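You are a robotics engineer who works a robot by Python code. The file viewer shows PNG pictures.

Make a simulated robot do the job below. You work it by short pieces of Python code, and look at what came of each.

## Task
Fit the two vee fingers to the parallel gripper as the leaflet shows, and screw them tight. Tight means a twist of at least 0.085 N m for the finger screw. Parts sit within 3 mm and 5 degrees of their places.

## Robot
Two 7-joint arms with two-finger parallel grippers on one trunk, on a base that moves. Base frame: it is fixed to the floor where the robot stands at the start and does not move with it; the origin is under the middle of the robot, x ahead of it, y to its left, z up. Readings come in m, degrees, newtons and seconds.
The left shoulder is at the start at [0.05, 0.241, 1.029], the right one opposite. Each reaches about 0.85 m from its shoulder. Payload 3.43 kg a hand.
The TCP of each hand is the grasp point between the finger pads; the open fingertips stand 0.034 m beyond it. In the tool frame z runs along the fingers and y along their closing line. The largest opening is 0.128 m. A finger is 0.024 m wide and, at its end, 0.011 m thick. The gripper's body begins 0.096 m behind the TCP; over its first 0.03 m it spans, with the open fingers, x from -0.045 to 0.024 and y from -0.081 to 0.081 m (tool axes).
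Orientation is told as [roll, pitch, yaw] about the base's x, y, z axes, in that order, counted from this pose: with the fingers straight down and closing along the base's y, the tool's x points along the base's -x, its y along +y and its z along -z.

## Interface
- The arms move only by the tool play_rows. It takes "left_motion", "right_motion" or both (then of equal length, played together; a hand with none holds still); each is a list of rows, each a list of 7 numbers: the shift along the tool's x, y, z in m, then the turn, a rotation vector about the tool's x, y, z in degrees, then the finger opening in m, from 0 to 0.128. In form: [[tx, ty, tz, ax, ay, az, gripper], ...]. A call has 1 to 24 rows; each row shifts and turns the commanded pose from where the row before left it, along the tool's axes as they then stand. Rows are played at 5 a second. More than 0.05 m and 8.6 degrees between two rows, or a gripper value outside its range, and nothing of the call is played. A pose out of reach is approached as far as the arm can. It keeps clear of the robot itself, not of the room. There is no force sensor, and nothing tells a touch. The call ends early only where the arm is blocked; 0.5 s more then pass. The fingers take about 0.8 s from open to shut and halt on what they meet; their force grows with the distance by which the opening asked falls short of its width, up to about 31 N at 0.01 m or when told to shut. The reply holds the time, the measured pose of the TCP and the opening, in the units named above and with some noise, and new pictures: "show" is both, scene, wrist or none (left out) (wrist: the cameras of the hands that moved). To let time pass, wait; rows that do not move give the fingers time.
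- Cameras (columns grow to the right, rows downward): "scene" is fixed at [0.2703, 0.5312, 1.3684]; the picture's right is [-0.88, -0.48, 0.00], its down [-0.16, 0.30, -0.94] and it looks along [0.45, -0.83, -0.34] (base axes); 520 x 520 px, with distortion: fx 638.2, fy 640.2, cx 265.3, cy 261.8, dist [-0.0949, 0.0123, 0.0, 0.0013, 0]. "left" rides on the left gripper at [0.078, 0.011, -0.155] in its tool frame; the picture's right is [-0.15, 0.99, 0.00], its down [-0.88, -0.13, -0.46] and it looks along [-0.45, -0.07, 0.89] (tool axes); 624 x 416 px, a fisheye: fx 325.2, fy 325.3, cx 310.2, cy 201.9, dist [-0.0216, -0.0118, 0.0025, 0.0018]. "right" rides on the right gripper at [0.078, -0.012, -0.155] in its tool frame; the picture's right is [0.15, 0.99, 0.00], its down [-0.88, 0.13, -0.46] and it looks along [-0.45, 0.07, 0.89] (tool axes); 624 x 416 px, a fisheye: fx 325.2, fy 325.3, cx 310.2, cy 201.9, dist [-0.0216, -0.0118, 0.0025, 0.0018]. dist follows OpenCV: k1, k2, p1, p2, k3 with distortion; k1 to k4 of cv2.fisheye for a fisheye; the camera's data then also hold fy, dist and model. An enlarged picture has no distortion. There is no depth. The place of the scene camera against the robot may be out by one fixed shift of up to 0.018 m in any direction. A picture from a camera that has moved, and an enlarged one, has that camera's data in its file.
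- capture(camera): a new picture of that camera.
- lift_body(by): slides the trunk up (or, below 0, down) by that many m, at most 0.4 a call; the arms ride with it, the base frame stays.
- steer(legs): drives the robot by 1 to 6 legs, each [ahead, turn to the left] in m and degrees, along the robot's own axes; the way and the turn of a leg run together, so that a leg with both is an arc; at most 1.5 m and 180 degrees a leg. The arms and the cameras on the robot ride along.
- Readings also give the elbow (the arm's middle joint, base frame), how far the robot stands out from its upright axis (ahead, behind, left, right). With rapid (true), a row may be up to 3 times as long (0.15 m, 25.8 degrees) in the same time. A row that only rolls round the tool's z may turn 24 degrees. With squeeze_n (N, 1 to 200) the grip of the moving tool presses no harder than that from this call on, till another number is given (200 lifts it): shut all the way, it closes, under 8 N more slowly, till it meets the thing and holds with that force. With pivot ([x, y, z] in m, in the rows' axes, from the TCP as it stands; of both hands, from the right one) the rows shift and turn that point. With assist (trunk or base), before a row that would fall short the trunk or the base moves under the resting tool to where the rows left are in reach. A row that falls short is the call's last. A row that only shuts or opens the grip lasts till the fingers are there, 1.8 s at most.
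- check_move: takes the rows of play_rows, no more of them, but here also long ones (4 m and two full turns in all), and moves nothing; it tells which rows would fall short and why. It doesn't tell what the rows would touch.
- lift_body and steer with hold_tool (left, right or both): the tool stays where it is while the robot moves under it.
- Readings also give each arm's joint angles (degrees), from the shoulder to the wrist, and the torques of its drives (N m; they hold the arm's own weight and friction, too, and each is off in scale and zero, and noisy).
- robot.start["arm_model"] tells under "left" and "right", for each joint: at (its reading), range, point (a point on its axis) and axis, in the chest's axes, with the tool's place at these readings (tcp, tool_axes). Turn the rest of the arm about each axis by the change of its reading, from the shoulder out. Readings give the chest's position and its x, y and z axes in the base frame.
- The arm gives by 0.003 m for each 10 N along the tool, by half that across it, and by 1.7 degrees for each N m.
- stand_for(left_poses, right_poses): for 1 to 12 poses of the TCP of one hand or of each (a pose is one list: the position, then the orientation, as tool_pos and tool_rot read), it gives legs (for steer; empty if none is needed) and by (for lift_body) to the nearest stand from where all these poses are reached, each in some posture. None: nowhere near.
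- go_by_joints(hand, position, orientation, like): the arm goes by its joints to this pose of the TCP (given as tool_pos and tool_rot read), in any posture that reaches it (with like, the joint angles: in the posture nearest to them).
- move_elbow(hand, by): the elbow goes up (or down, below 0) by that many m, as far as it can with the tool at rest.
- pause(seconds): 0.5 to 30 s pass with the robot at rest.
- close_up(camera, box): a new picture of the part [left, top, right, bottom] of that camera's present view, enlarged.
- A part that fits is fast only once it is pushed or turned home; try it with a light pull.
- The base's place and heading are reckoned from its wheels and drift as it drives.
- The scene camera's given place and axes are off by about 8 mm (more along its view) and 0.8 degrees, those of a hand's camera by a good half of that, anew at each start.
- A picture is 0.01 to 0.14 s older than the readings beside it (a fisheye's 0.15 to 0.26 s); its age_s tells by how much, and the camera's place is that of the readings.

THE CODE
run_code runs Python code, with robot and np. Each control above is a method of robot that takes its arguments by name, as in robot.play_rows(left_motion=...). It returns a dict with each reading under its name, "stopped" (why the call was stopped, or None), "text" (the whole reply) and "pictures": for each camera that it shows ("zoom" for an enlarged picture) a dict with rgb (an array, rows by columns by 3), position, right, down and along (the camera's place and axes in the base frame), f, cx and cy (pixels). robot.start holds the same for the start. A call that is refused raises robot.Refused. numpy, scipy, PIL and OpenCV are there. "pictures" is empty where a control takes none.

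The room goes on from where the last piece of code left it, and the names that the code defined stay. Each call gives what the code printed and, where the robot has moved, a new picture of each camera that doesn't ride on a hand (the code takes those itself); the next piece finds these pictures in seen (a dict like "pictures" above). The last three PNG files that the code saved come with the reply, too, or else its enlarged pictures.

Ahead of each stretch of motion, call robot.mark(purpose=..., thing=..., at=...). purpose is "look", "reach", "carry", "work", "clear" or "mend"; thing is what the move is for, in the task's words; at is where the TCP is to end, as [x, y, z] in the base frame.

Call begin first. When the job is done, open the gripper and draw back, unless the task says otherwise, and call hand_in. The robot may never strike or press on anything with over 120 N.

Request:
begin()

```text
The code runs in /workdir/runs/start0.
time_s: 0.0
left_tool_pos: [0.3024, 0.0398, 1.2215]
left_tool_rot: [-0.1, 0.0, 0.0]
left_gripper_width: 0.1279
left_joint angles: [158.2, 8.6, -105.4, 64.5, -25.9, 115.2, -118.2]
left_joint torques: [5.21, 2.49, 3.46, -3.48, 0.07, -0.05, 0.02]
left_elbow: [0.1689, 0.271, 1.3162]
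right_tool_pos: [0.3045, -0.2171, 1.1577]
right_tool_rot: [0.0, 0.1, 0.0]
right_gripper_width: 0.128
right_joint angles: [-7.6, 144.7, 50.8, 94.0, -29.2, 107.6, -135.2]
right_joint torques: [6.14, 3.48, 2.14, -5.39, 0.06, 0.08, -0.12]
right_elbow: [0.0959, -0.4104, 1.2885]
trunk travel left (down, up): [-0.2, 0.201]
robot x, y, heading: [-0.0008, -0.0001, -0.2]
stands out: [0.351, 0.28, 0.339, 0.482]
chest position: [0.0003, -0.0001, 1.0285]
chest axes: [[1.0, 0.0, 0.0], [0.0, 1.0, 0.0], [0.0, 0.0, 1.0]]
at 0 s; pictures: scene
```

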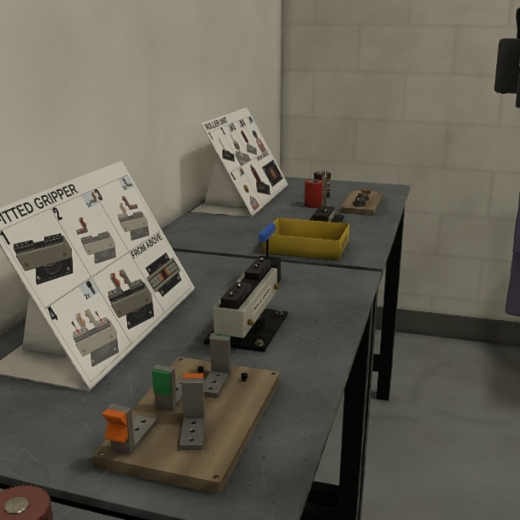

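```python
from PIL import Image
import json
print({k:v for k,v in robot.start.items() if k not in('pictures',)})
for k,p in robot.start['pictures'].items():
    print(k,{a:b for a,b in p.items() if a!='rgb'})
def sv(p,name,scale=1):
    im=Image.fromarray(p['rgb'] if isinstance(p,dict) else p)
    if scale!=1: im=im.resize((int(im.width*scale),int(im.height*scale)),Image.LANCZOS)
    im.save(name)
r=robot.close_up(camera='scene',box=[0,150,210,400]); z=r['pictures']['zoom']; print(z['rgb'].shape, r['text']); sv(z,'a.png')
r=robot.capture(camera='left'); L0=r['pictures']['left']; sv(L0,'b.png',1.5)
r=robot.capture(camera='right'); R0=r['pictures']['right']; sv(R0,'c.png',1.5)
print({a:b for a,b in L0.items() if a!='rgb'})
```

```text
{'stopped': None, 'text': 'time_s: 0.0\nleft_tool_pos: [0.3024, 0.0398, 1.2215]\nleft_tool_rot: [-0.1, 0.0, 0.0]\nleft_gripper_width: 0.1279\nleft_joint angles: [158.2, 8.6, -105.4, 64.5, -25.9, 115.2, -118.2]\nleft_joint torques: [5.21, 2.49, 3.46, -3.48, 0.07, -0.05, 0.02]\nleft_elbow: [0.1689, 0.271, 1.3162]\nright_tool_pos: [0.3045, -0.2171, 1.1577]\nright_tool_rot: [0.0, 0.1, 0.0]\nright_gripper_width: 0.128\nright_joint angles: [-7.6, 144.7, 50.8, 94.0, -29.2, 107.6, -135.2]\nright_joint torques: [6.14, 3.48, 2.14, -5.39, 0.06, 0.08, -0.12]\nright_elbow: [0.0959, -0.4104, 1.2885]\ntrunk travel left (down, up): [-0.2, 0.201]\nrobot x, y, heading: [-0.0008, -0.0001, -0.2]\nstands out: [0.351, 0.28, 0.339, 0.482]\nchest position: [0.0003, -0.0001, 1.0285]\nchest axes: [[1.0, 0.0, 0.0], [0.0, 1.0, 0.0], [0.0, 0.0, 1.0]]', 'time_s': 0.0, 'left_tool_pos': [0.3024, 0.0398, 1.2215], 'left_tool_rot': [-0.1, 0.0, 0.0], 'left_gripper_width': 0.1279, 'left_joint angles': [158.2, 8.6, -105.4, 64.5, -25.9, 115.2, -118.2], 'left_joint torques': [5.21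, 2.49, 3.46, -3.48, 0.07, -0.05, 0.02], 'left_elbow': [0.1689, 0.271, 1.3162], 'right_tool_pos': [0.3045, -0.2171, 1.1577], 'right_tool_rot': [0.0, 0.1, 0.0], 'right_gripper_width': 0.128, 'right_joint angles': [-7.6, 144.7, 50.8, 94.0, -29.2, 107.6, -135.2], 'right_joint torques': [6.14, 3.48, 2.14, -5.39, 0.06, 0.08, -0.12], 'right_elbow': [0.0959, -0.4104, 1.2885], 'trunk travel left (down, up)': [-0.2, 0.201], 'robot x, y, heading': [-0.0008, -0.0001, -0.2], 'stands out': [0.351, 0.28, 0.339, 0.482], 'chest position': [0.0003, -0.0001, 1.0285], 'chest axes': [[1.0, 0.0, 0.0], [0.0, 1.0, 0.0], [0.0, 0.0, 1.0]], 'arm_model': {'left': {'at': [158.2, 8.62, -105.4, 64.52, -25.85, 115.16, -118.18], 'range': [[-66.0, 170.0], [-23.0, 147.0], [-147.0, 147.0], [2.0, 144.0], [-164.0, 164.0], [-115.0, 115.0], [-172.0, 172.0]], 'point': [[0.05, 0.1767, 0.0], [0.05, 0.2411, 0.0], [0.0841, 0.2551, 0.0854], [0.1698, 0.2686, 0.2853], [0.2151, 0.2031, 0.3426], [0.3026, 0.0407, 0.4297], [0.3026, 0.0406, 0.3747]], 'axis': [[0.0, -1.0, 0.0], [-0.9285, 0.0, 0.3714], [-0.3672, -0.15, -0.918], [0.8804, 0.2625, -0.395], [-0.429, 0.7959, -0.4271], [0.8804, 0.4741, -0.0008], [-0.0003, 0.0023, 1.0]], 'slides': [False, False, False, False, False, False, False], 'tcp': [0.3027, 0.0402, 0.1937], 'tool_axes': [[-1.0, -0.0021, -0.0003], [-0.0021, 1.0, -0.0023], [0.0003, -0.0023, -1.0]]}, 'right': {'at': [-7.62, 144.69, 50.85, 94.03, -29.17, 107.58, -135.16], 'range': [[-66.0, 170.0], [-23.0, 147.0], [-147.0, 147.0], [2.0, 144.0], [-164.0, 164.0], [-115.0, 115.0], [-172.0, 172.0]], 'point': [[0.05, -0.1768, 0.0], [0.05, -0.2412, 0.0], [0.0601, -0.2949, 0.0752], [0.0973, -0.4077, 0.258], [0.1653, -0.3538, 0.3037], [0.3032, -0.2168, 0.3654], [0.3032, -0.2167, 0.3104]], 'axis': [[0.0, -1.0, 0.0], [-0.9912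, 0.0, 0.1327], [0.1083, -0.578, 0.8088], [-0.7202, 0.5152, 0.4646], [0.676, 0.6719, 0.3028], [-0.705, 0.7092, 0.0001], [0.0006, 0.0007, -1.0]], 'slides': [False, False, False, False, False, False, False], 'tcp': [0.3033, -0.2166, 0.1294], 'tool_axes': [[-1.0, 0.0003, -0.0006], [0.0003, 1.0, 0.0007], [0.0006, 0.0007, -1.0]]}}}
scene {'position': array([0.2703, 0.5312, 1.3684]), 'right': array([-0.8795, -0.4759,  0.    ]), 'down': array([-0.1636,  0.3024, -0.939 ]), 'along': array([ 0.4469, -0.8259, -0.3438]), 'f': 638.2, 'cx': 265.3, 'cy': 261.8, 'fy': 640.2, 'dist': array([-0.0949,  0.0123,  0.    ,  0.0013,  0.    ]), 'model': 'radial', 'age_s': 0.079}
right {'position': array([ 0.2243, -0.2278,  1.3137]), 'right': array([-1.457e-01,  9.894e-01,  4.000e-04]), 'down': array([0.8799, 0.1294, 0.4572]), 'along': array([ 0.4522,  0.0669, -0.8894]), 'f': 325.2, 'cx': 310.2, 'cy': 201.9, 'fy': 325.3, 'dist': array([-0.0216, -0.0118,  0.0025,  0.0018]), 'model': 'fisheye', 'age_s': 0.26}
left {'position': array([0.2251, 0.0517, 1.3782]), 'right': array([ 1.444e-01,  9.895e-01, -9.000e-04]), 'down': array([ 0.8808, -0.1281,  0.456 ]), 'along': array([ 0.4511, -0.0666, -0.8899]), 'f': 325.2, 'cx': 310.2, 'cy': 201.9, 'fy': 325.3, 'dist': array([-0.0216, -0.0118,  0.0025,  0.0018]), 'model': 'fisheye', 'age_s': 0.208}
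(520, 520, 3) 2.04 times; it has an f, cx and cy of its own
{'position': array([0.2251, 0.0517, 1.3782]), 'right': array([ 1.444e-01,  9.895e-01, -9.000e-04]), 'down': array([ 0.8808, -0.1281,  0.456 ]), 'along': array([ 0.4511, -0.0666, -0.8899]), 'f': 325.2, 'cx': 310.2, 'cy': 201.9, 'fy': 325.3, 'dist': array([-0.0216, -0.0118,  0.0025,  0.0018]), 'model': 'fisheye', 'age_s': 0.208}
at 0 s; pictures: a.png, b.png, c.png
```

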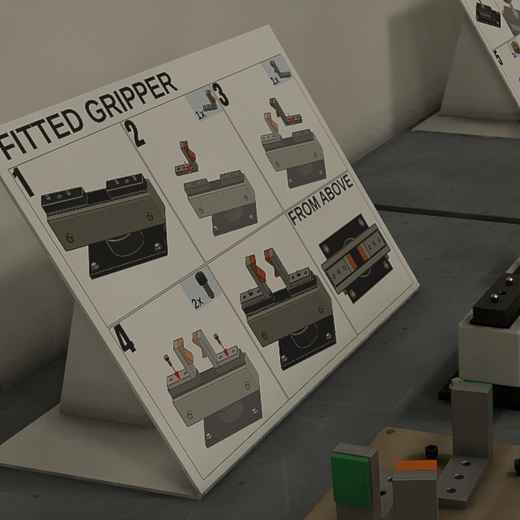

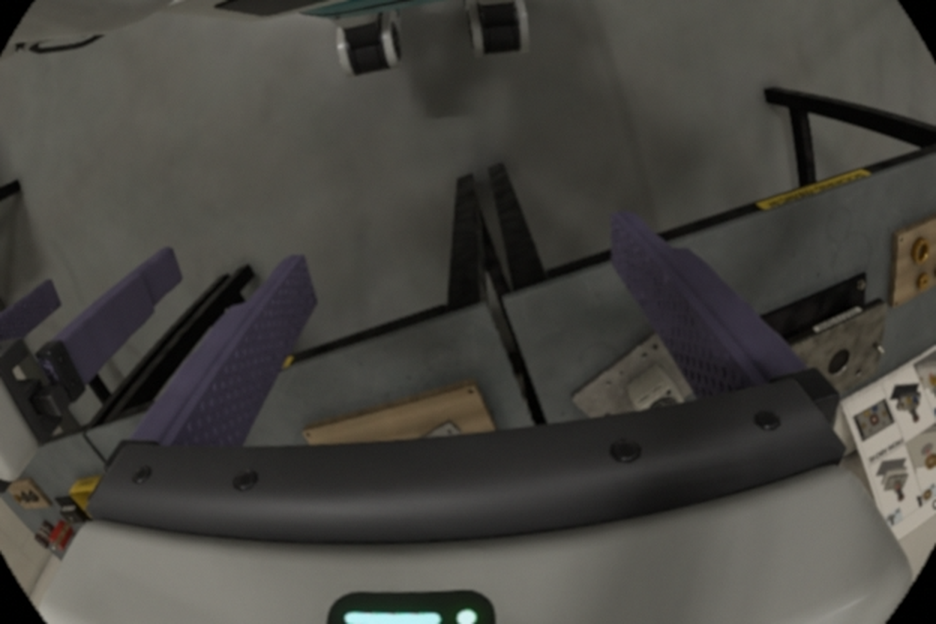

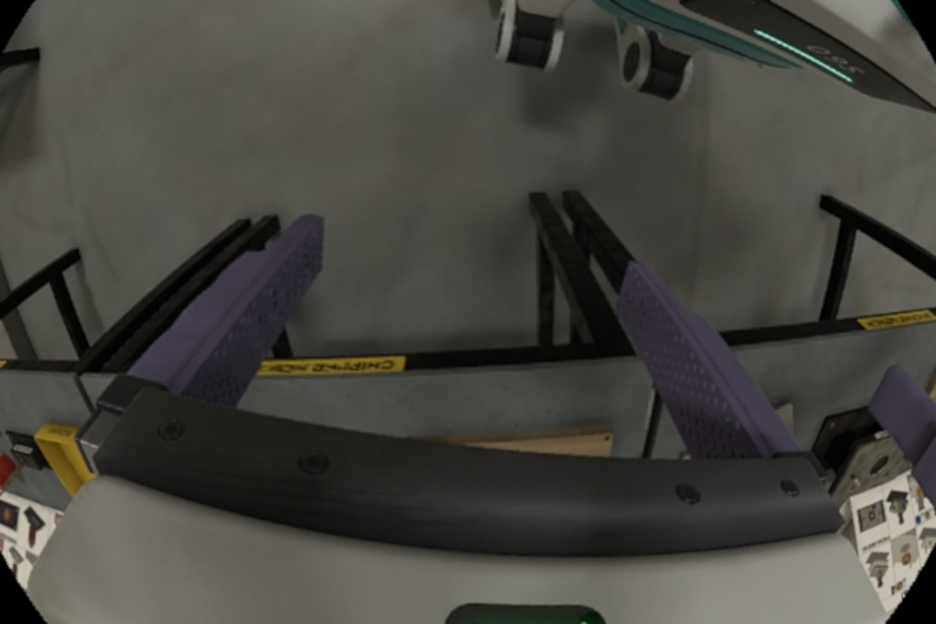

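```python
def cu(cam,box,name=None,scale=1):
    r=robot.close_up(camera=cam,box=box); z=r['pictures']['zoom']
    if name: sv(z,name,scale)
    return z
z1=cu('scene',[0,205,90,295],'a.png',2)
z2=cu('scene',[68,165,158,255],'b.png',2)
z3=cu('scene',[45,275,135,365],'c.png',2)
```

```text
at 0 s; pictures: a.png, b.png, c.png
```

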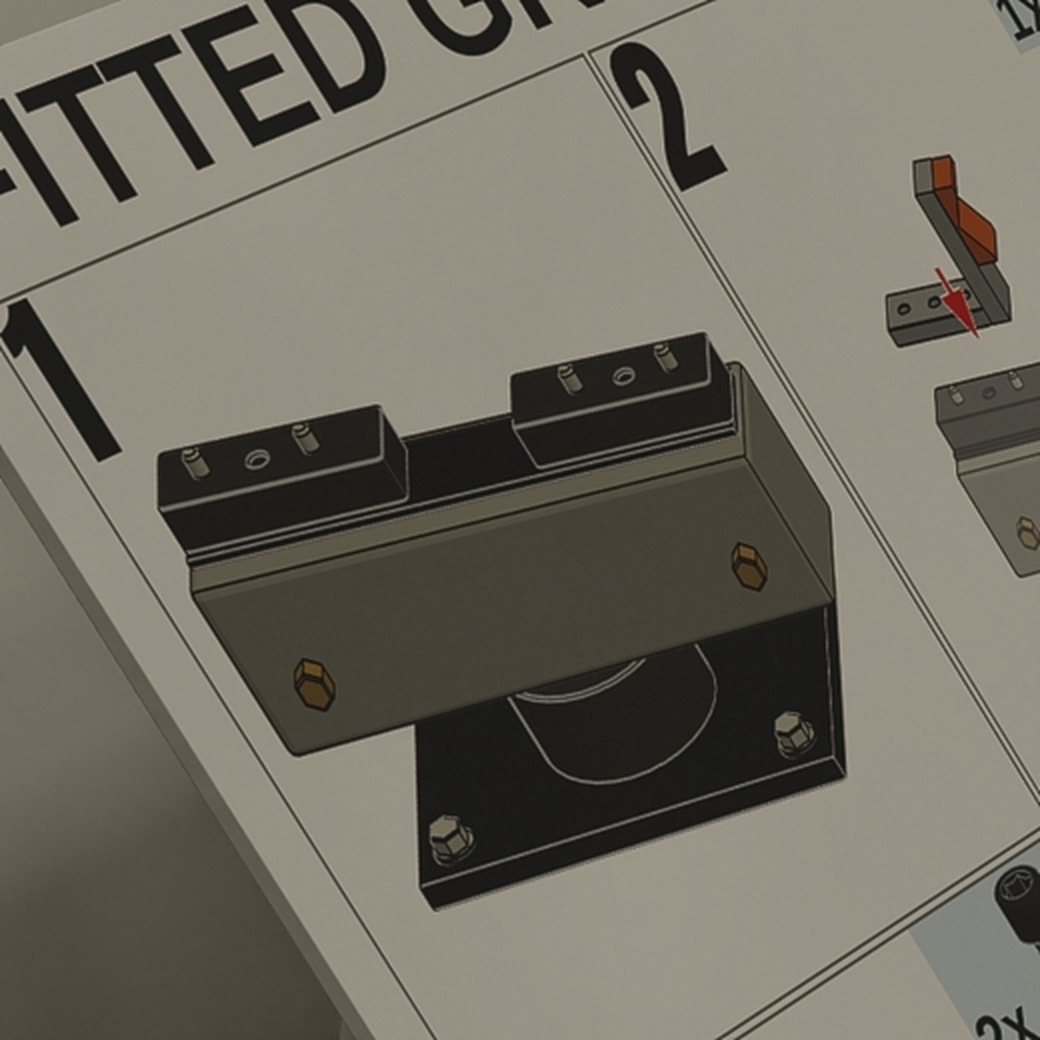

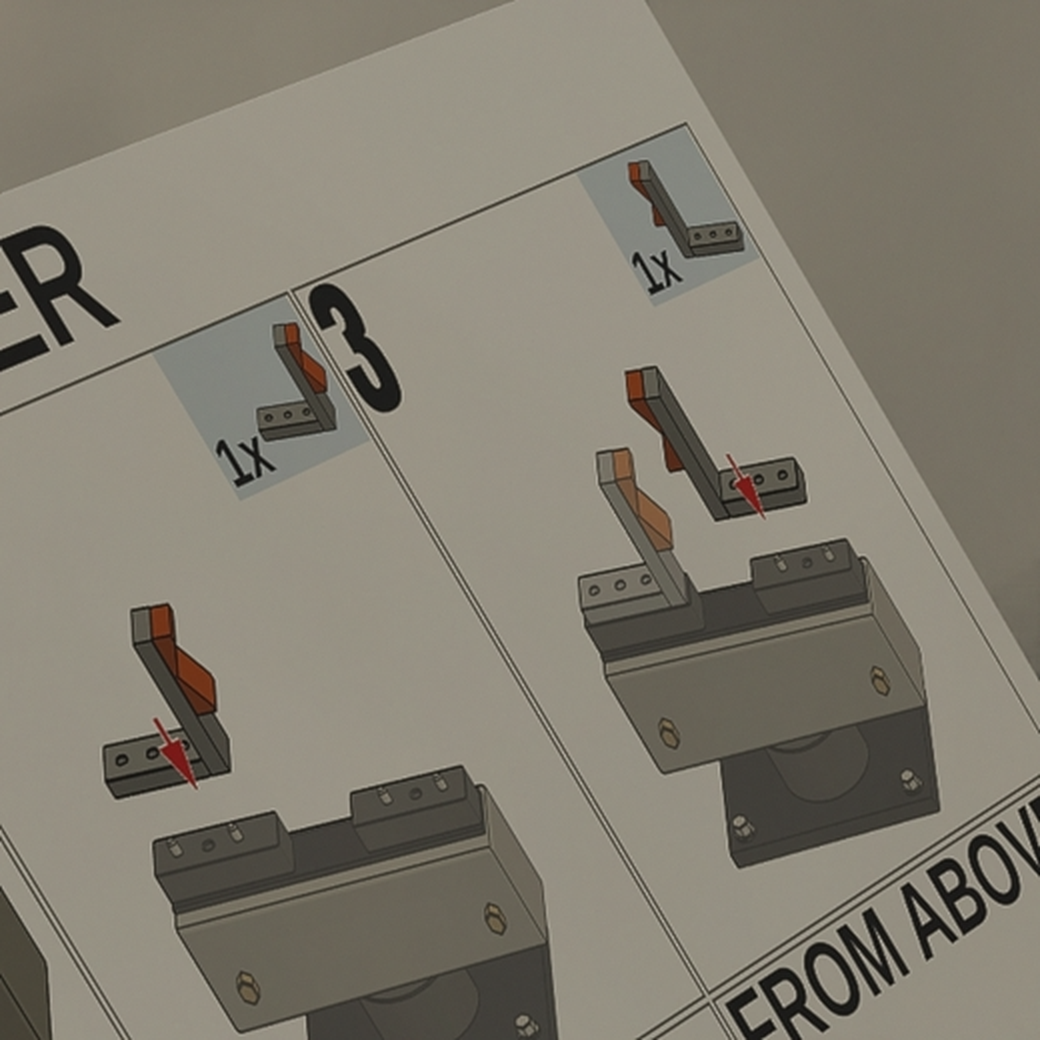

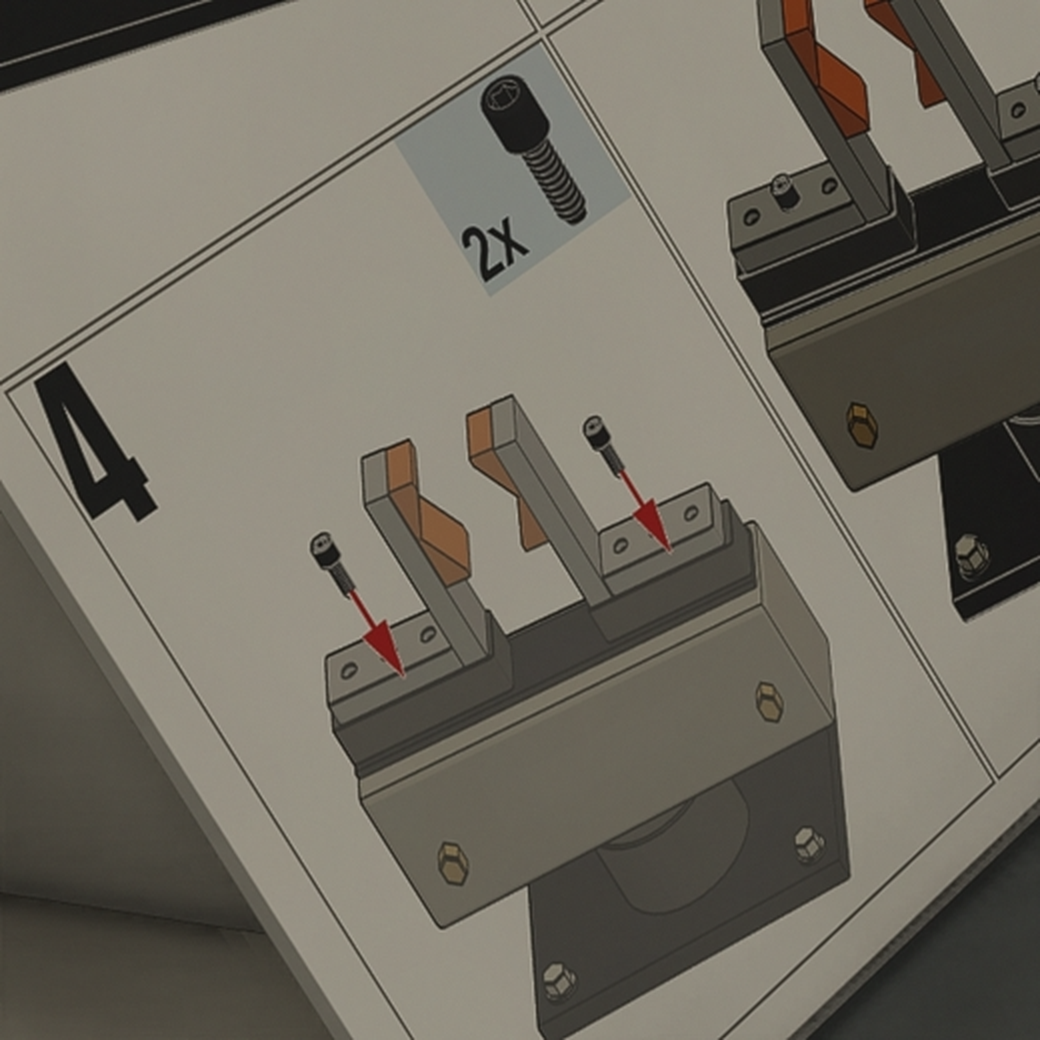

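```python
z4=cu('scene',[105,235,195,325],'a.png',2)
z5=cu('scene',[90,320,290,500],'b.png',2)
z6=cu('scene',[190,240,310,360],'c.png',2)
```

```text
at 0 s; pictures: a.png, b.png, c.png
```

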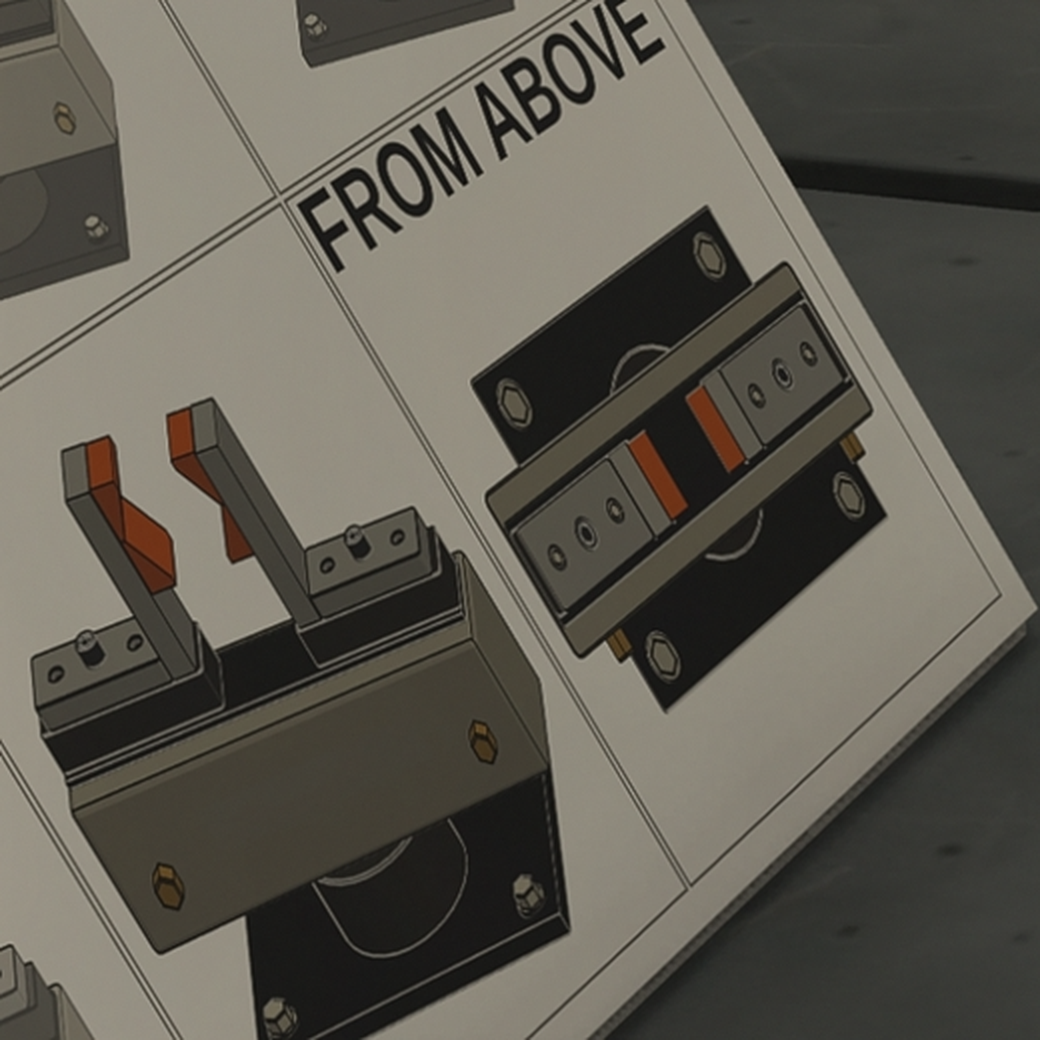

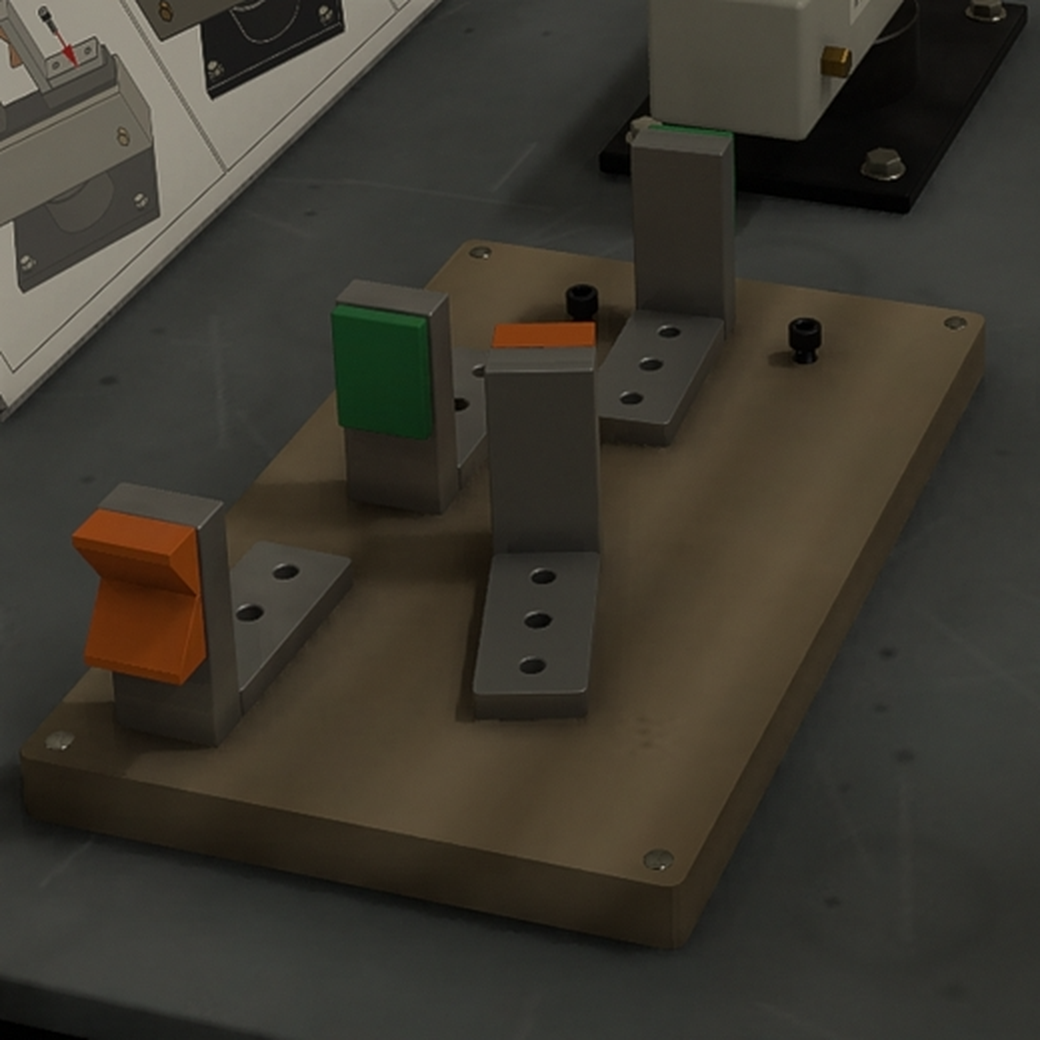

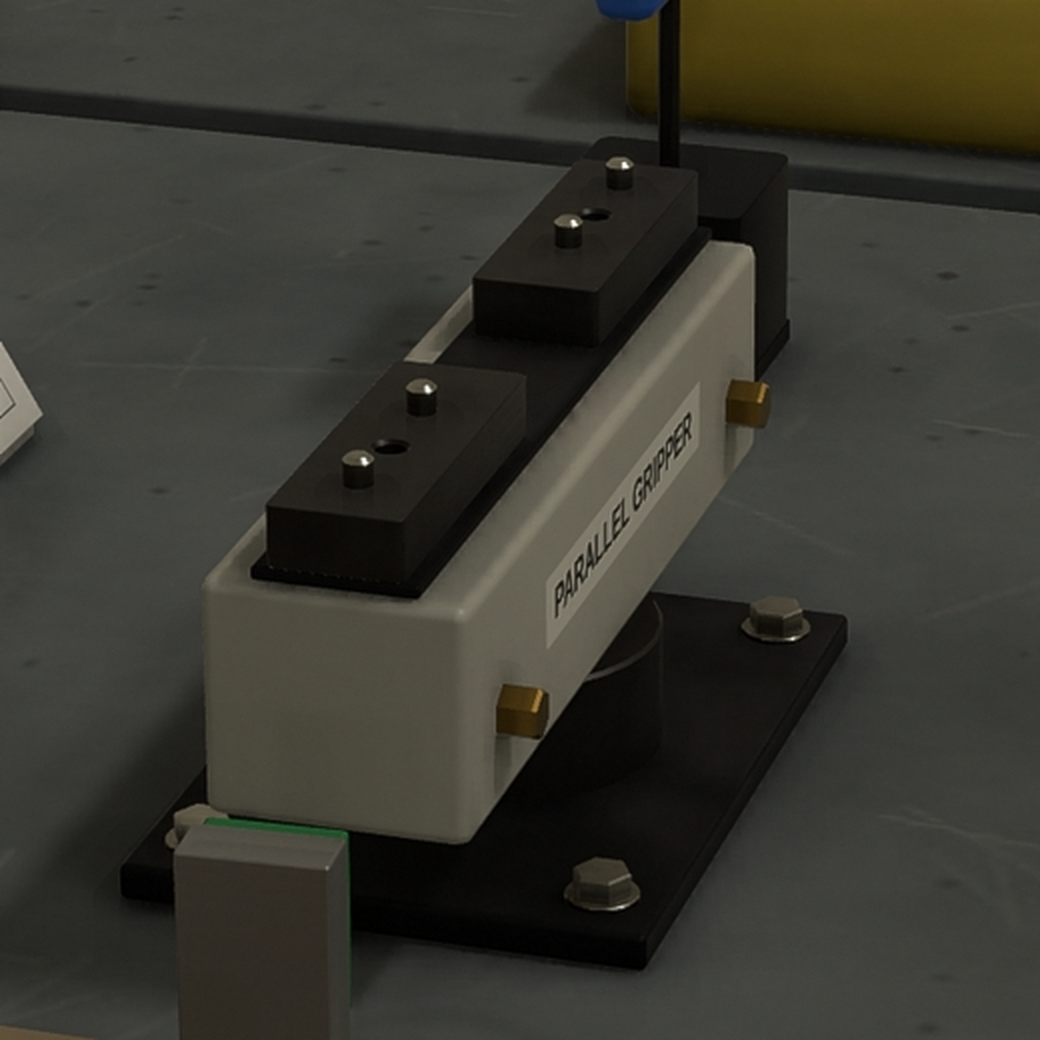

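```python
z7=cu('scene',[235,205,315,285],'a.png',2)
z8=cu('scene',[180,330,266,416],'b.png',2)
z9=cu('scene',[290,150,400,260],'c.png',2)
```

```text
at 0 s; pictures: a.png, b.png, c.png
```

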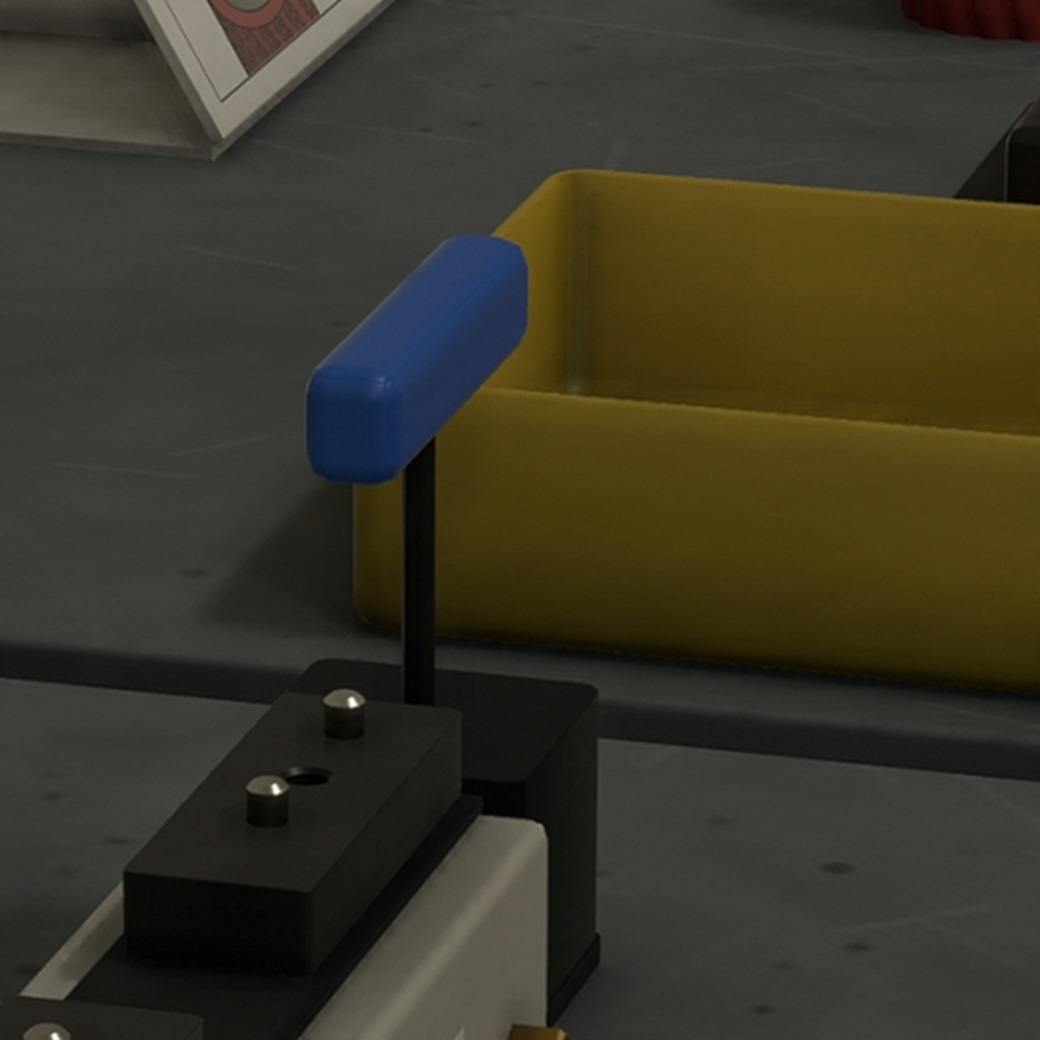

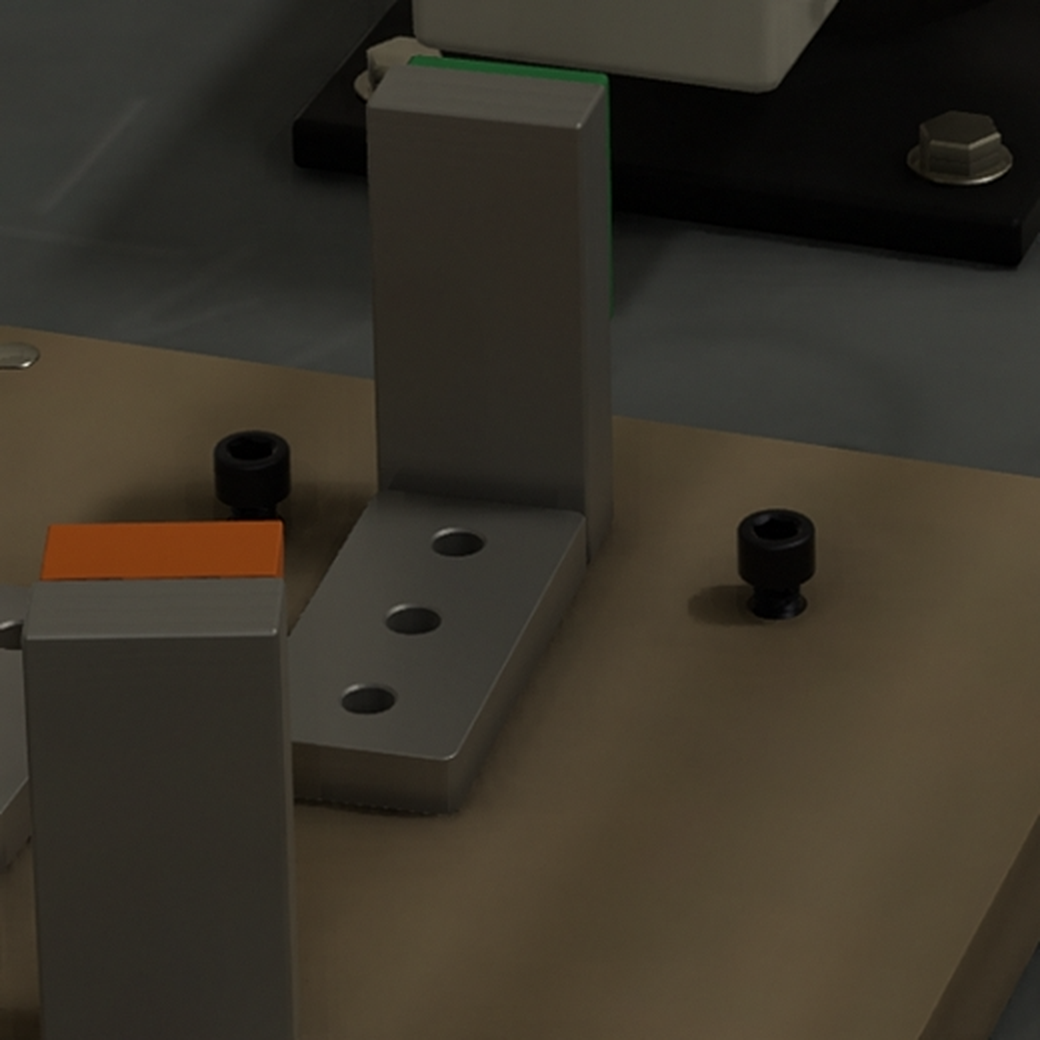

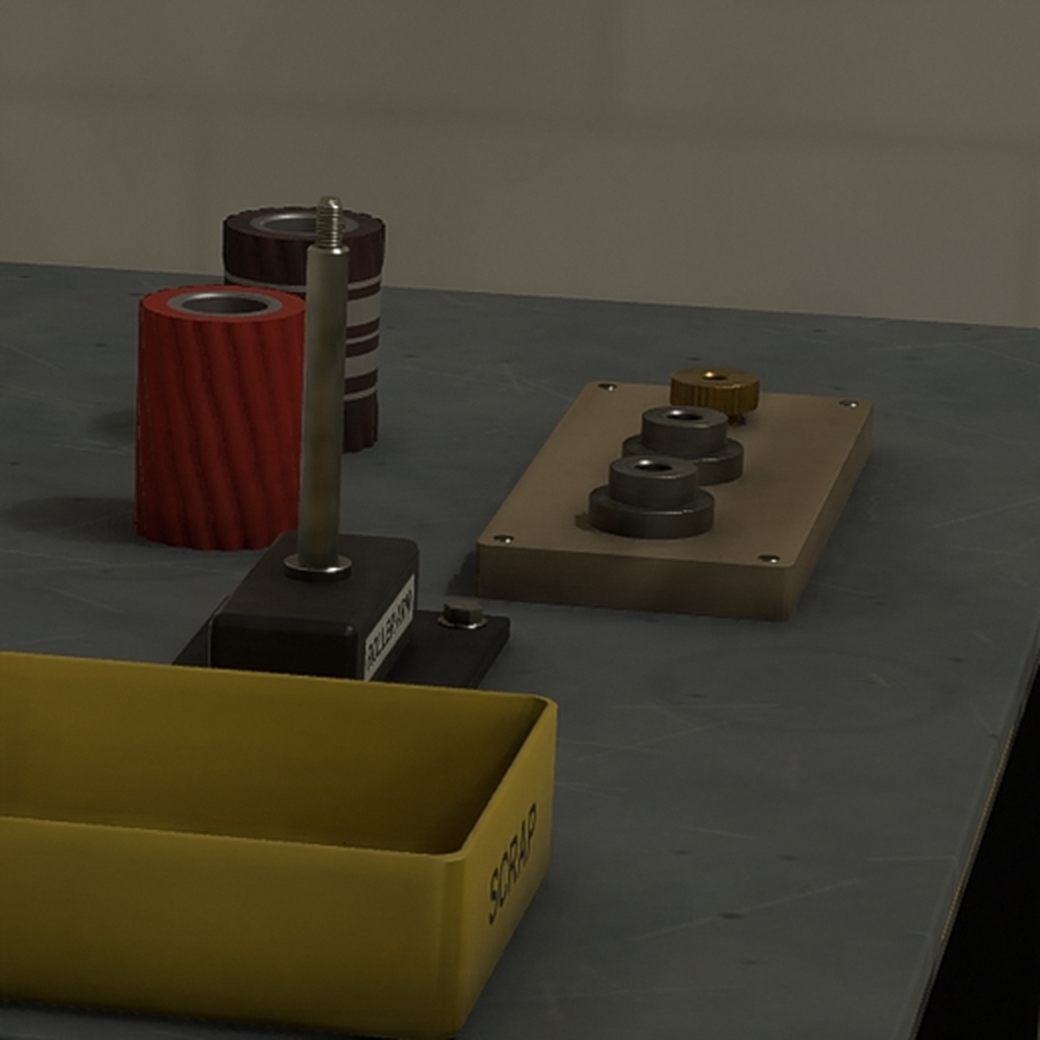

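```python
import cv2
from scipy.spatial.transform import Rotation as Rot
from scipy.optimize import least_squares
np.set_printoptions(precision=4,suppress=True,linewidth=160)
def camR(p): return np.array([p['right'],p['down'],p['along']],float)
def ray(p,uv):
    u,v=uv; fx=p['f']; fy=p.get('fy',fx) or fx
    K=np.array([[fx,0,p['cx']],[0,fy,p['cy']],[0,0,1.]])
    m=p.get('model'); pt=np.array([[[u,v]]],float)
    if m=='fisheye': n=cv2.fisheye.undistortPoints(pt,K,np.array(p['dist'],float))[0,0]
    elif m=='radial': n=cv2.undistortPoints(pt,K,np.array(p['dist'],float))[0,0]
    else: n=np.array([(u-p['cx'])/fx,(v-p['cy'])/fy])
    d=camR(p).T@np.array([n[0],n[1],1.]); return np.array(p['position'],float),d/np.linalg.norm(d)
def proj(p,X):
    X=np.atleast_2d(np.array(X,float)); c=(X-np.array(p['position']))@camR(p).T
    fx=p['f']; fy=p.get('fy',fx) or fx; m=p.get('model')
    K=np.array([[fx,0,p['cx']],[0,fy,p['cy']],[0,0,1.]])
    if m=='fisheye':
        r=np.hypot(c[:,0],c[:,1]); th=np.arctan2(r,c[:,2]); k=p['dist']
        td=th*(1+k[0]*th**2+k[1]*th**4+k[2]*th**6+k[3]*th**8); s=td/np.maximum(r,1e-12)
        o=np.c_[fx*c[:,0]*s+p['cx'],fy*c[:,1]*s+p['cy']]
    elif m=='radial': o=cv2.projectPoints(c[:,None,:],np.zeros(3),np.zeros(3),K,np.array(p['dist'],float))[0][:,0]
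    else: o=np.c_[fx*c[:,0]/c[:,2]+p['cx'],fy*c[:,1]/c[:,2]+p['cy']]
    return o
def onz(p,uv,z):
    o,d=ray(p,uv); return o+d*(z-o[2])/d[2]
def tri(obs):
    A=np.zeros((3,3)); b=np.zeros(3); rs=[ray(p,uv) for p,uv in obs]
    for o,d in rs:
        M=np.eye(3)-np.outer(d,d); A+=M; b+=M@o
    X=np.linalg.solve(A,b)
    return X,[float(np.linalg.norm(np.cross(X-o,d))) for o,d in rs]
def h2(u,v,s=2): return ((u+.5)/s-.5,(v+.5)/s-.5)
print({a:b for a,b in z5.items() if a!='rgb'})
zl=cu('left',[190,210,370,330],'a.png',2); print(zl['rgb'].shape,{a:b for a,b in zl.items() if a!='rgb'})
zr=cu('right',[270,230,450,350],'b.png',2)
```

```text
{'position': array([0.2703, 0.5312, 1.3684]), 'right': array([-0.8795, -0.4759,  0.    ]), 'down': array([-0.1636,  0.3024, -0.939 ]), 'along': array([ 0.4469, -0.8259, -0.3438]), 'f': 1624.8, 'cx': 456.5, 'cy': -123.0, 'age_s': 0.079}
(624, 624, 3) {'position': array([0.2251, 0.0517, 1.3782]), 'right': array([ 0.1444,  0.9895, -0.0009]), 'down': array([ 0.8808, -0.1281,  0.456 ]), 'along': array([ 0.4511, -0.0666, -0.8899]), 'f': 1020.2, 'cx': 422.4, 'cy': 74.1, 'age_s': 0.208}
at 0 s; pictures: a.png, b.png
```

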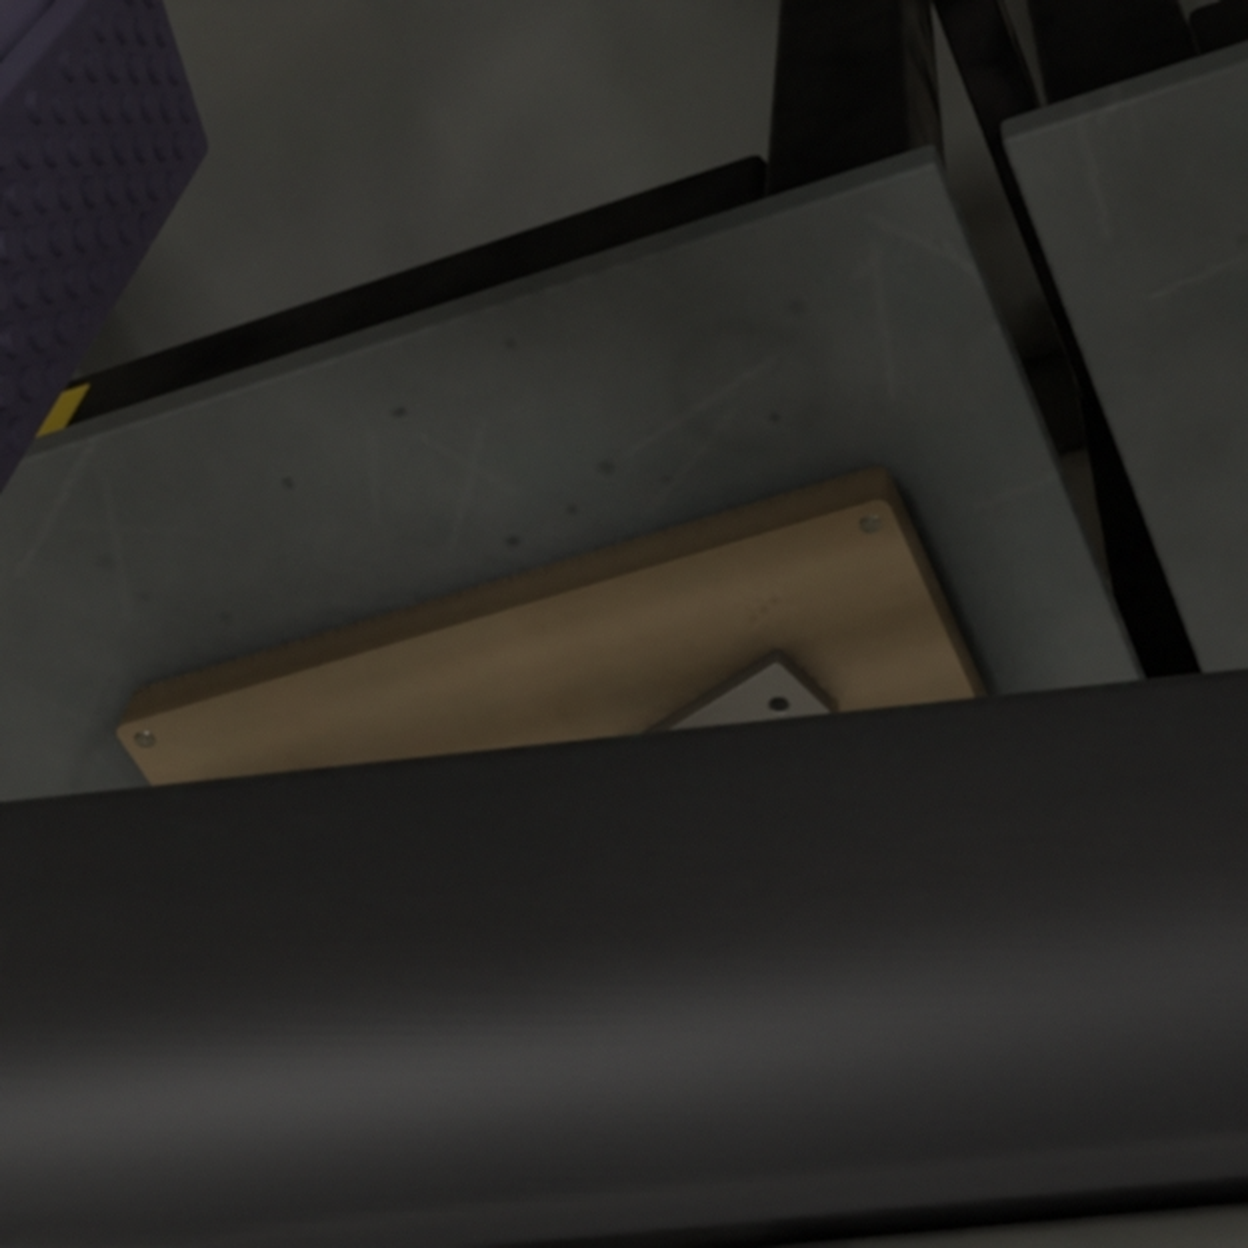

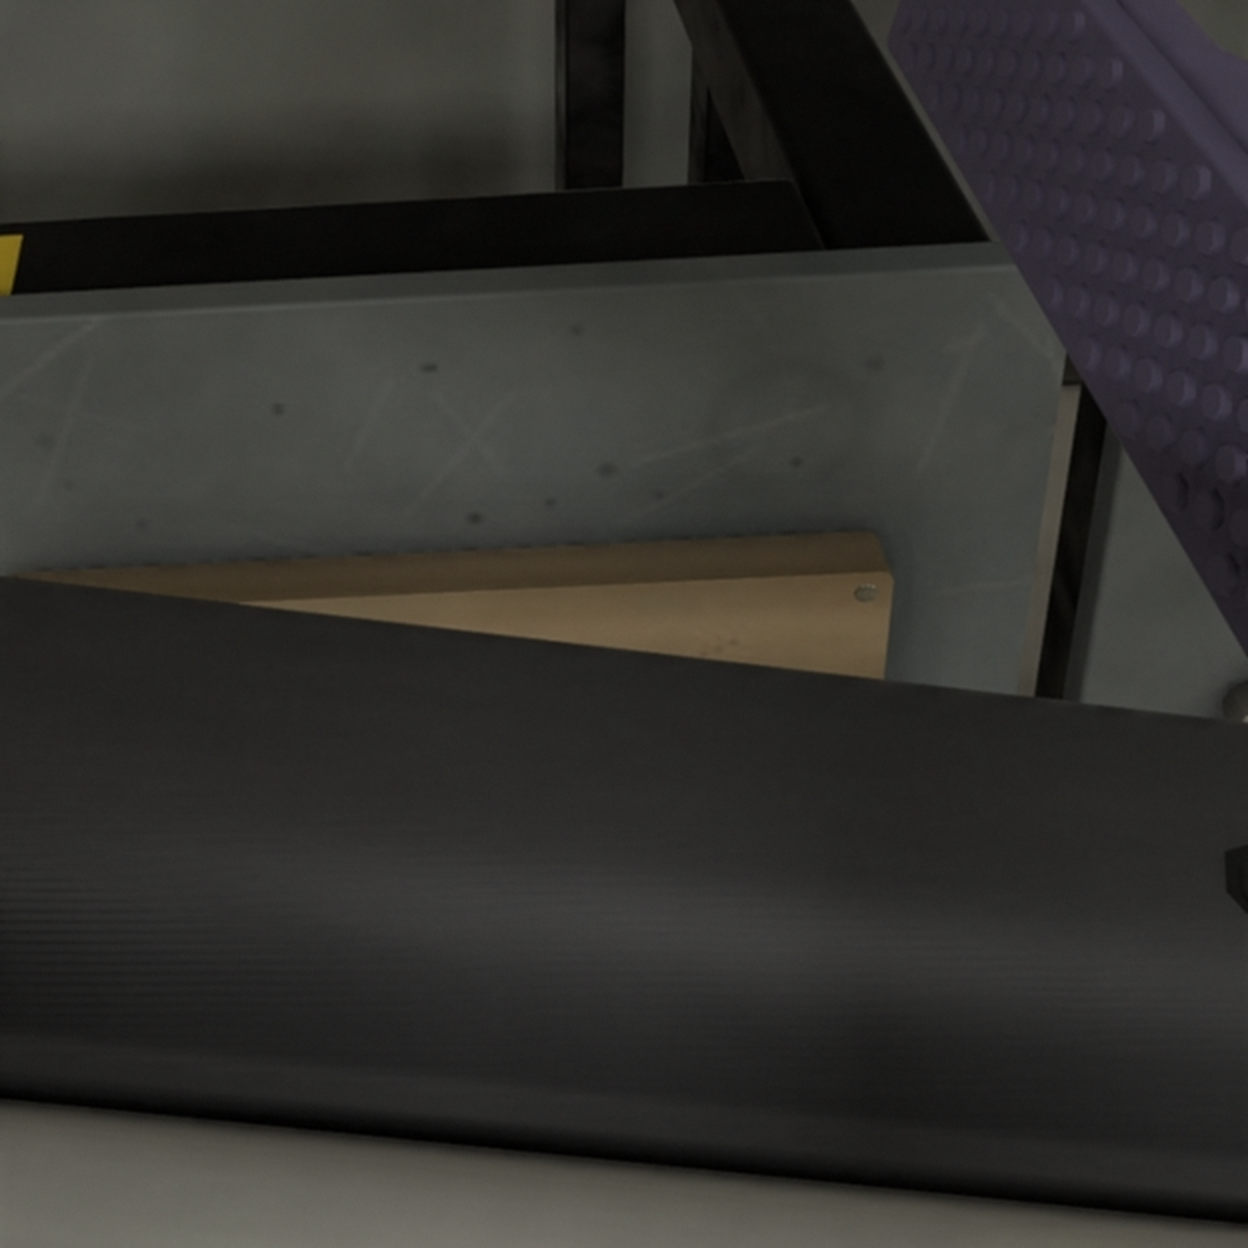

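```python
print(tri([(z5,h2(657,860)),(zl,h2(870,523)),(zr,h2(865,592))]))
print(tri([(zl,h2(870,523)),(zr,h2(865,592))]))
print(tri([(z5,h2(657,860)),(zl,h2(870,523))]))
print(tri([(z5,h2(955,322)),(zl,h2(145,738))]))
print('specks')
for a,b in [((399,411),(429,368)),((288,483),(278,409)),((512,541),(475,518)),((606,466),(606,469)),((774,417),(797,462))]:
    print(tri([(zl,h2(*a)),(zr,h2(*b))]))
```

```text
(array([0.6171, 0.0091, 0.8669]), [0.003733860492779832, 0.007232300444211001, 0.004697333386575298])
(array([0.6008, 0.0039, 0.886 ]), [0.0004955745363080016, 0.0004955745363081735])
(array([0.6258, 0.0008, 0.8544]), [0.0012281947075486299, 0.001228194707548742])
(array([ 0.6799, -0.2549,  0.855 ]), [0.0015346375552749904, 0.0015346375552751671])
specks
(array([ 0.5524, -0.132 ,  0.8691]), [0.0007728943807775213, 0.0007728943807775147])
(array([ 0.5729, -0.1719,  0.8694]), [0.0005452191574990266, 0.0005452191574988999])
(array([ 0.604 , -0.1088,  0.8697]), [0.0004341427459504732, 0.0004341427459502533])
(array([ 0.5811, -0.0745,  0.8687]), [0.0005595220667591842, 0.0005595220667591914])
(array([ 0.57  , -0.0207,  0.8695]), [0.0004643241000682929, 0.00046432410006844025])
at 0 s; pictures: none, as the robot has not moved
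```

```python
zb=0.862
def H(p,uv_bot,uv_top,zb):
    B=onz(p,uv_bot,zb); o,d=ray(p,uv_top); t=((B-o)[:2]@d[:2])/(d[:2]@d[:2]); return B,o+t*d
for n,uv in dict(c1=(657,860),c2=(955,322),c3=(480,252),c4=(60,740),scrA=(804,358),fA1=(474,714),fA2=(584,714),fB1=(116,724),fB2=(217,744),fB3=(241,714)).items():
    print(n,onz(z5,h2(*uv),zb))
print('finger B',H(z5,h2(217,744),h2(200,529),zb))
print('fA foot',H(z5,h2(584,716),h2(585,695),zb))
print('screw',H(z8,h2(776,604),h2(776,526),zb))
for uv in [(532,665),(537,620),(543,576),(285,571),(249,611)]: print('hole',onz(z5,h2(*uv),zb+.008))
zt=zb-0.02
print('plate',[onz(z6,h2(*uv),zt) for uv in [(645,968),(122,895),(847,642)]])
print('plate top',H(z6,h2(645,968),h2(647,937),zt))
for z in [0.91,0.92,0.93,0.94]:
    print(z,[onz(z6,h2(*uv),z) for uv in [(358,482),(390,447),(421,410),(568,243),(595,214),(620,184)]])
print('bolts',[onz(z6,h2(*uv),zt+.008) for uv in [(602,892),(775,628),(200,838)]])
print('holder',H(z7,h2(598,962),h2(598,690),zt))
```

```text
c1 [0.622  0.0078 0.862 ]
c2 [ 0.6763 -0.2458  0.862 ]
c3 [ 0.8303 -0.2126  0.862 ]
c4 [0.7765 0.0404 0.862 ]
scrA [ 0.7063 -0.2054  0.862 ]
fA1 [ 0.6923 -0.0169  0.862 ]
fA2 [ 0.668  -0.0301  0.862 ]
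fB1 [0.7686 0.0289 0.862 ]
fB2 [0.7412 0.0231 0.862 ]
fB3 [0.7437 0.0109 0.862 ]
finger B (array([0.7412, 0.0231, 0.862 ]), array([0.7409, 0.0228, 0.924 ]))
fA foot (array([ 0.6676, -0.0294,  0.862 ]), array([ 0.6672, -0.0297,  0.8682]))
screw (array([ 0.7061, -0.2055,  0.862 ]), array([ 0.7059, -0.2056,  0.8733]))
hole [ 0.6845 -0.0316  0.87  ]
hole [ 0.6943 -0.048   0.87  ]
hole [ 0.7041 -0.065   0.87  ]
hole [ 0.7654 -0.0344  0.87  ]
hole [ 0.7622 -0.0157  0.87  ]
plate [array([ 0.7401, -0.3335,  0.842 ]), array([ 0.8498, -0.31  ,  0.842 ]), array([ 0.7739, -0.4918,  0.842 ])]
plate top (array([ 0.7401, -0.3335,  0.842 ]), array([ 0.7397, -0.3337,  0.849 ]))
0.91 [array([ 0.8356, -0.3824,  0.91  ]), array([ 0.8394, -0.4019,  0.91  ]), array([ 0.8442, -0.423 ,  0.91  ]), array([ 0.8665, -0.5283,  0.91  ]), array([ 0.8704, -0.5485,  0.91  ]), array([ 0.8752, -0.5697,  0.91  ])]
0.92 [array([ 0.8232, -0.3624,  0.92  ]), array([ 0.827 , -0.3816,  0.92  ]), array([ 0.8317, -0.4022,  0.92  ]), array([ 0.8535, -0.5052,  0.92  ]), array([ 0.8573, -0.525 ,  0.92  ]), array([ 0.862 , -0.5457,  0.92  ])]
0.93 [array([ 0.8109, -0.3425,  0.93  ]), array([ 0.8146, -0.3612,  0.93  ]), array([ 0.8192, -0.3814,  0.93  ]), array([ 0.8404, -0.4821,  0.93  ]), array([ 0.8442, -0.5014,  0.93  ]), array([ 0.8488, -0.5217,  0.93  ])]
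0.94 [array([ 0.7986, -0.3226,  0.94  ]), array([ 0.8022, -0.3409,  0.94  ]), array([ 0.8067, -0.3606,  0.94  ]), array([ 0.8274, -0.459 ,  0.94  ]), array([ 0.8311, -0.4779,  0.94  ]), array([ 0.8356, -0.4976,  0.94  ])]
bolts [array([ 0.7561, -0.3447,  0.85  ]), array([ 0.7838, -0.4752,  0.85  ]), array([ 0.8409, -0.3262,  0.85  ])]
holder (array([ 0.8704, -0.6513,  0.842 ]), array([ 0.8708, -0.6512,  0.8917]))
at 0 s; pictures: none, as the robot has not moved
```

```python
def ortho(p,z,x0,x1,y0,y1,res,ang=0):
    # top view: up = +u, left = +v ; (u,v) frame rotated by ang
    us=np.arange(x1,x0,-res); vs=np.arange(y1,y0,-res)
    U,V=np.meshgrid(us,vs,indexing='ij'); a=np.radians(ang)
    X=np.c_[(U*np.cos(a)-V*np.sin(a)).ravel(),(U*np.sin(a)+V*np.cos(a)).ravel(),np.full(U.size,z)]
    if p.get('model')=='radial':
        c=(X-p['position'])@camR(p).T; x=c[:,0]/c[:,2]; y=c[:,1]/c[:,2]; r2=x*x+y*y; k=p['dist']; s=1+k[0]*r2+k[1]*r2*r2
        uv=np.c_[p['f']*x*s+p['cx'],p['fy']*y*s+p['cy']]; uv[(c[:,2]<0)|(r2>1)]=-10
    else: uv=proj(p,X)
    return cv2.remap(p['rgb'],uv[:,0].reshape(U.shape).astype('f4'),uv[:,1].reshape(U.shape).astype('f4'),cv2.INTER_CUBIC)
def grid(im,x1,y1,res,step):
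    im=im.copy()
    for k in np.arange(-30,30)*step:
        r=int(round((x1-k)/res)); c=int(round((y1-k)/res))
        if 0<=r<im.shape[0]: cv2.line(im,(0,r),(im.shape[1],r),(0,160,160),1); cv2.putText(im,'%.2f'%k,(2,r-2),0,.4,(255,255,0),1)
        if 0<=c<im.shape[1]: cv2.line(im,(c,0),(c,im.shape[0]),(0,160,160),1); cv2.putText(im,'%.2f'%k,(c+2,12),0,.4,(255,255,0),1)
    return im
def gam(im,g=0.6): return (255*(im/255.)**g).astype('u1')
S0=robot.start['pictures']['scene']
sv(grid(gam(ortho(R0,0.03,-0.3,1.1,-1.8,0.6,0.0025)),1.1,0.6,.0025,.2),'a.png')
sv(grid(gam(ortho(S0,0.842,0.3,1.2,-1.6,0.1,0.0018,12)),1.2,0.1,.0018,.1),'b.png')
zb_=cu('right',[310,0,624,140],'c.png',1.5)
```

```text
at 0 s; pictures: a.png, b.png, c.png
```

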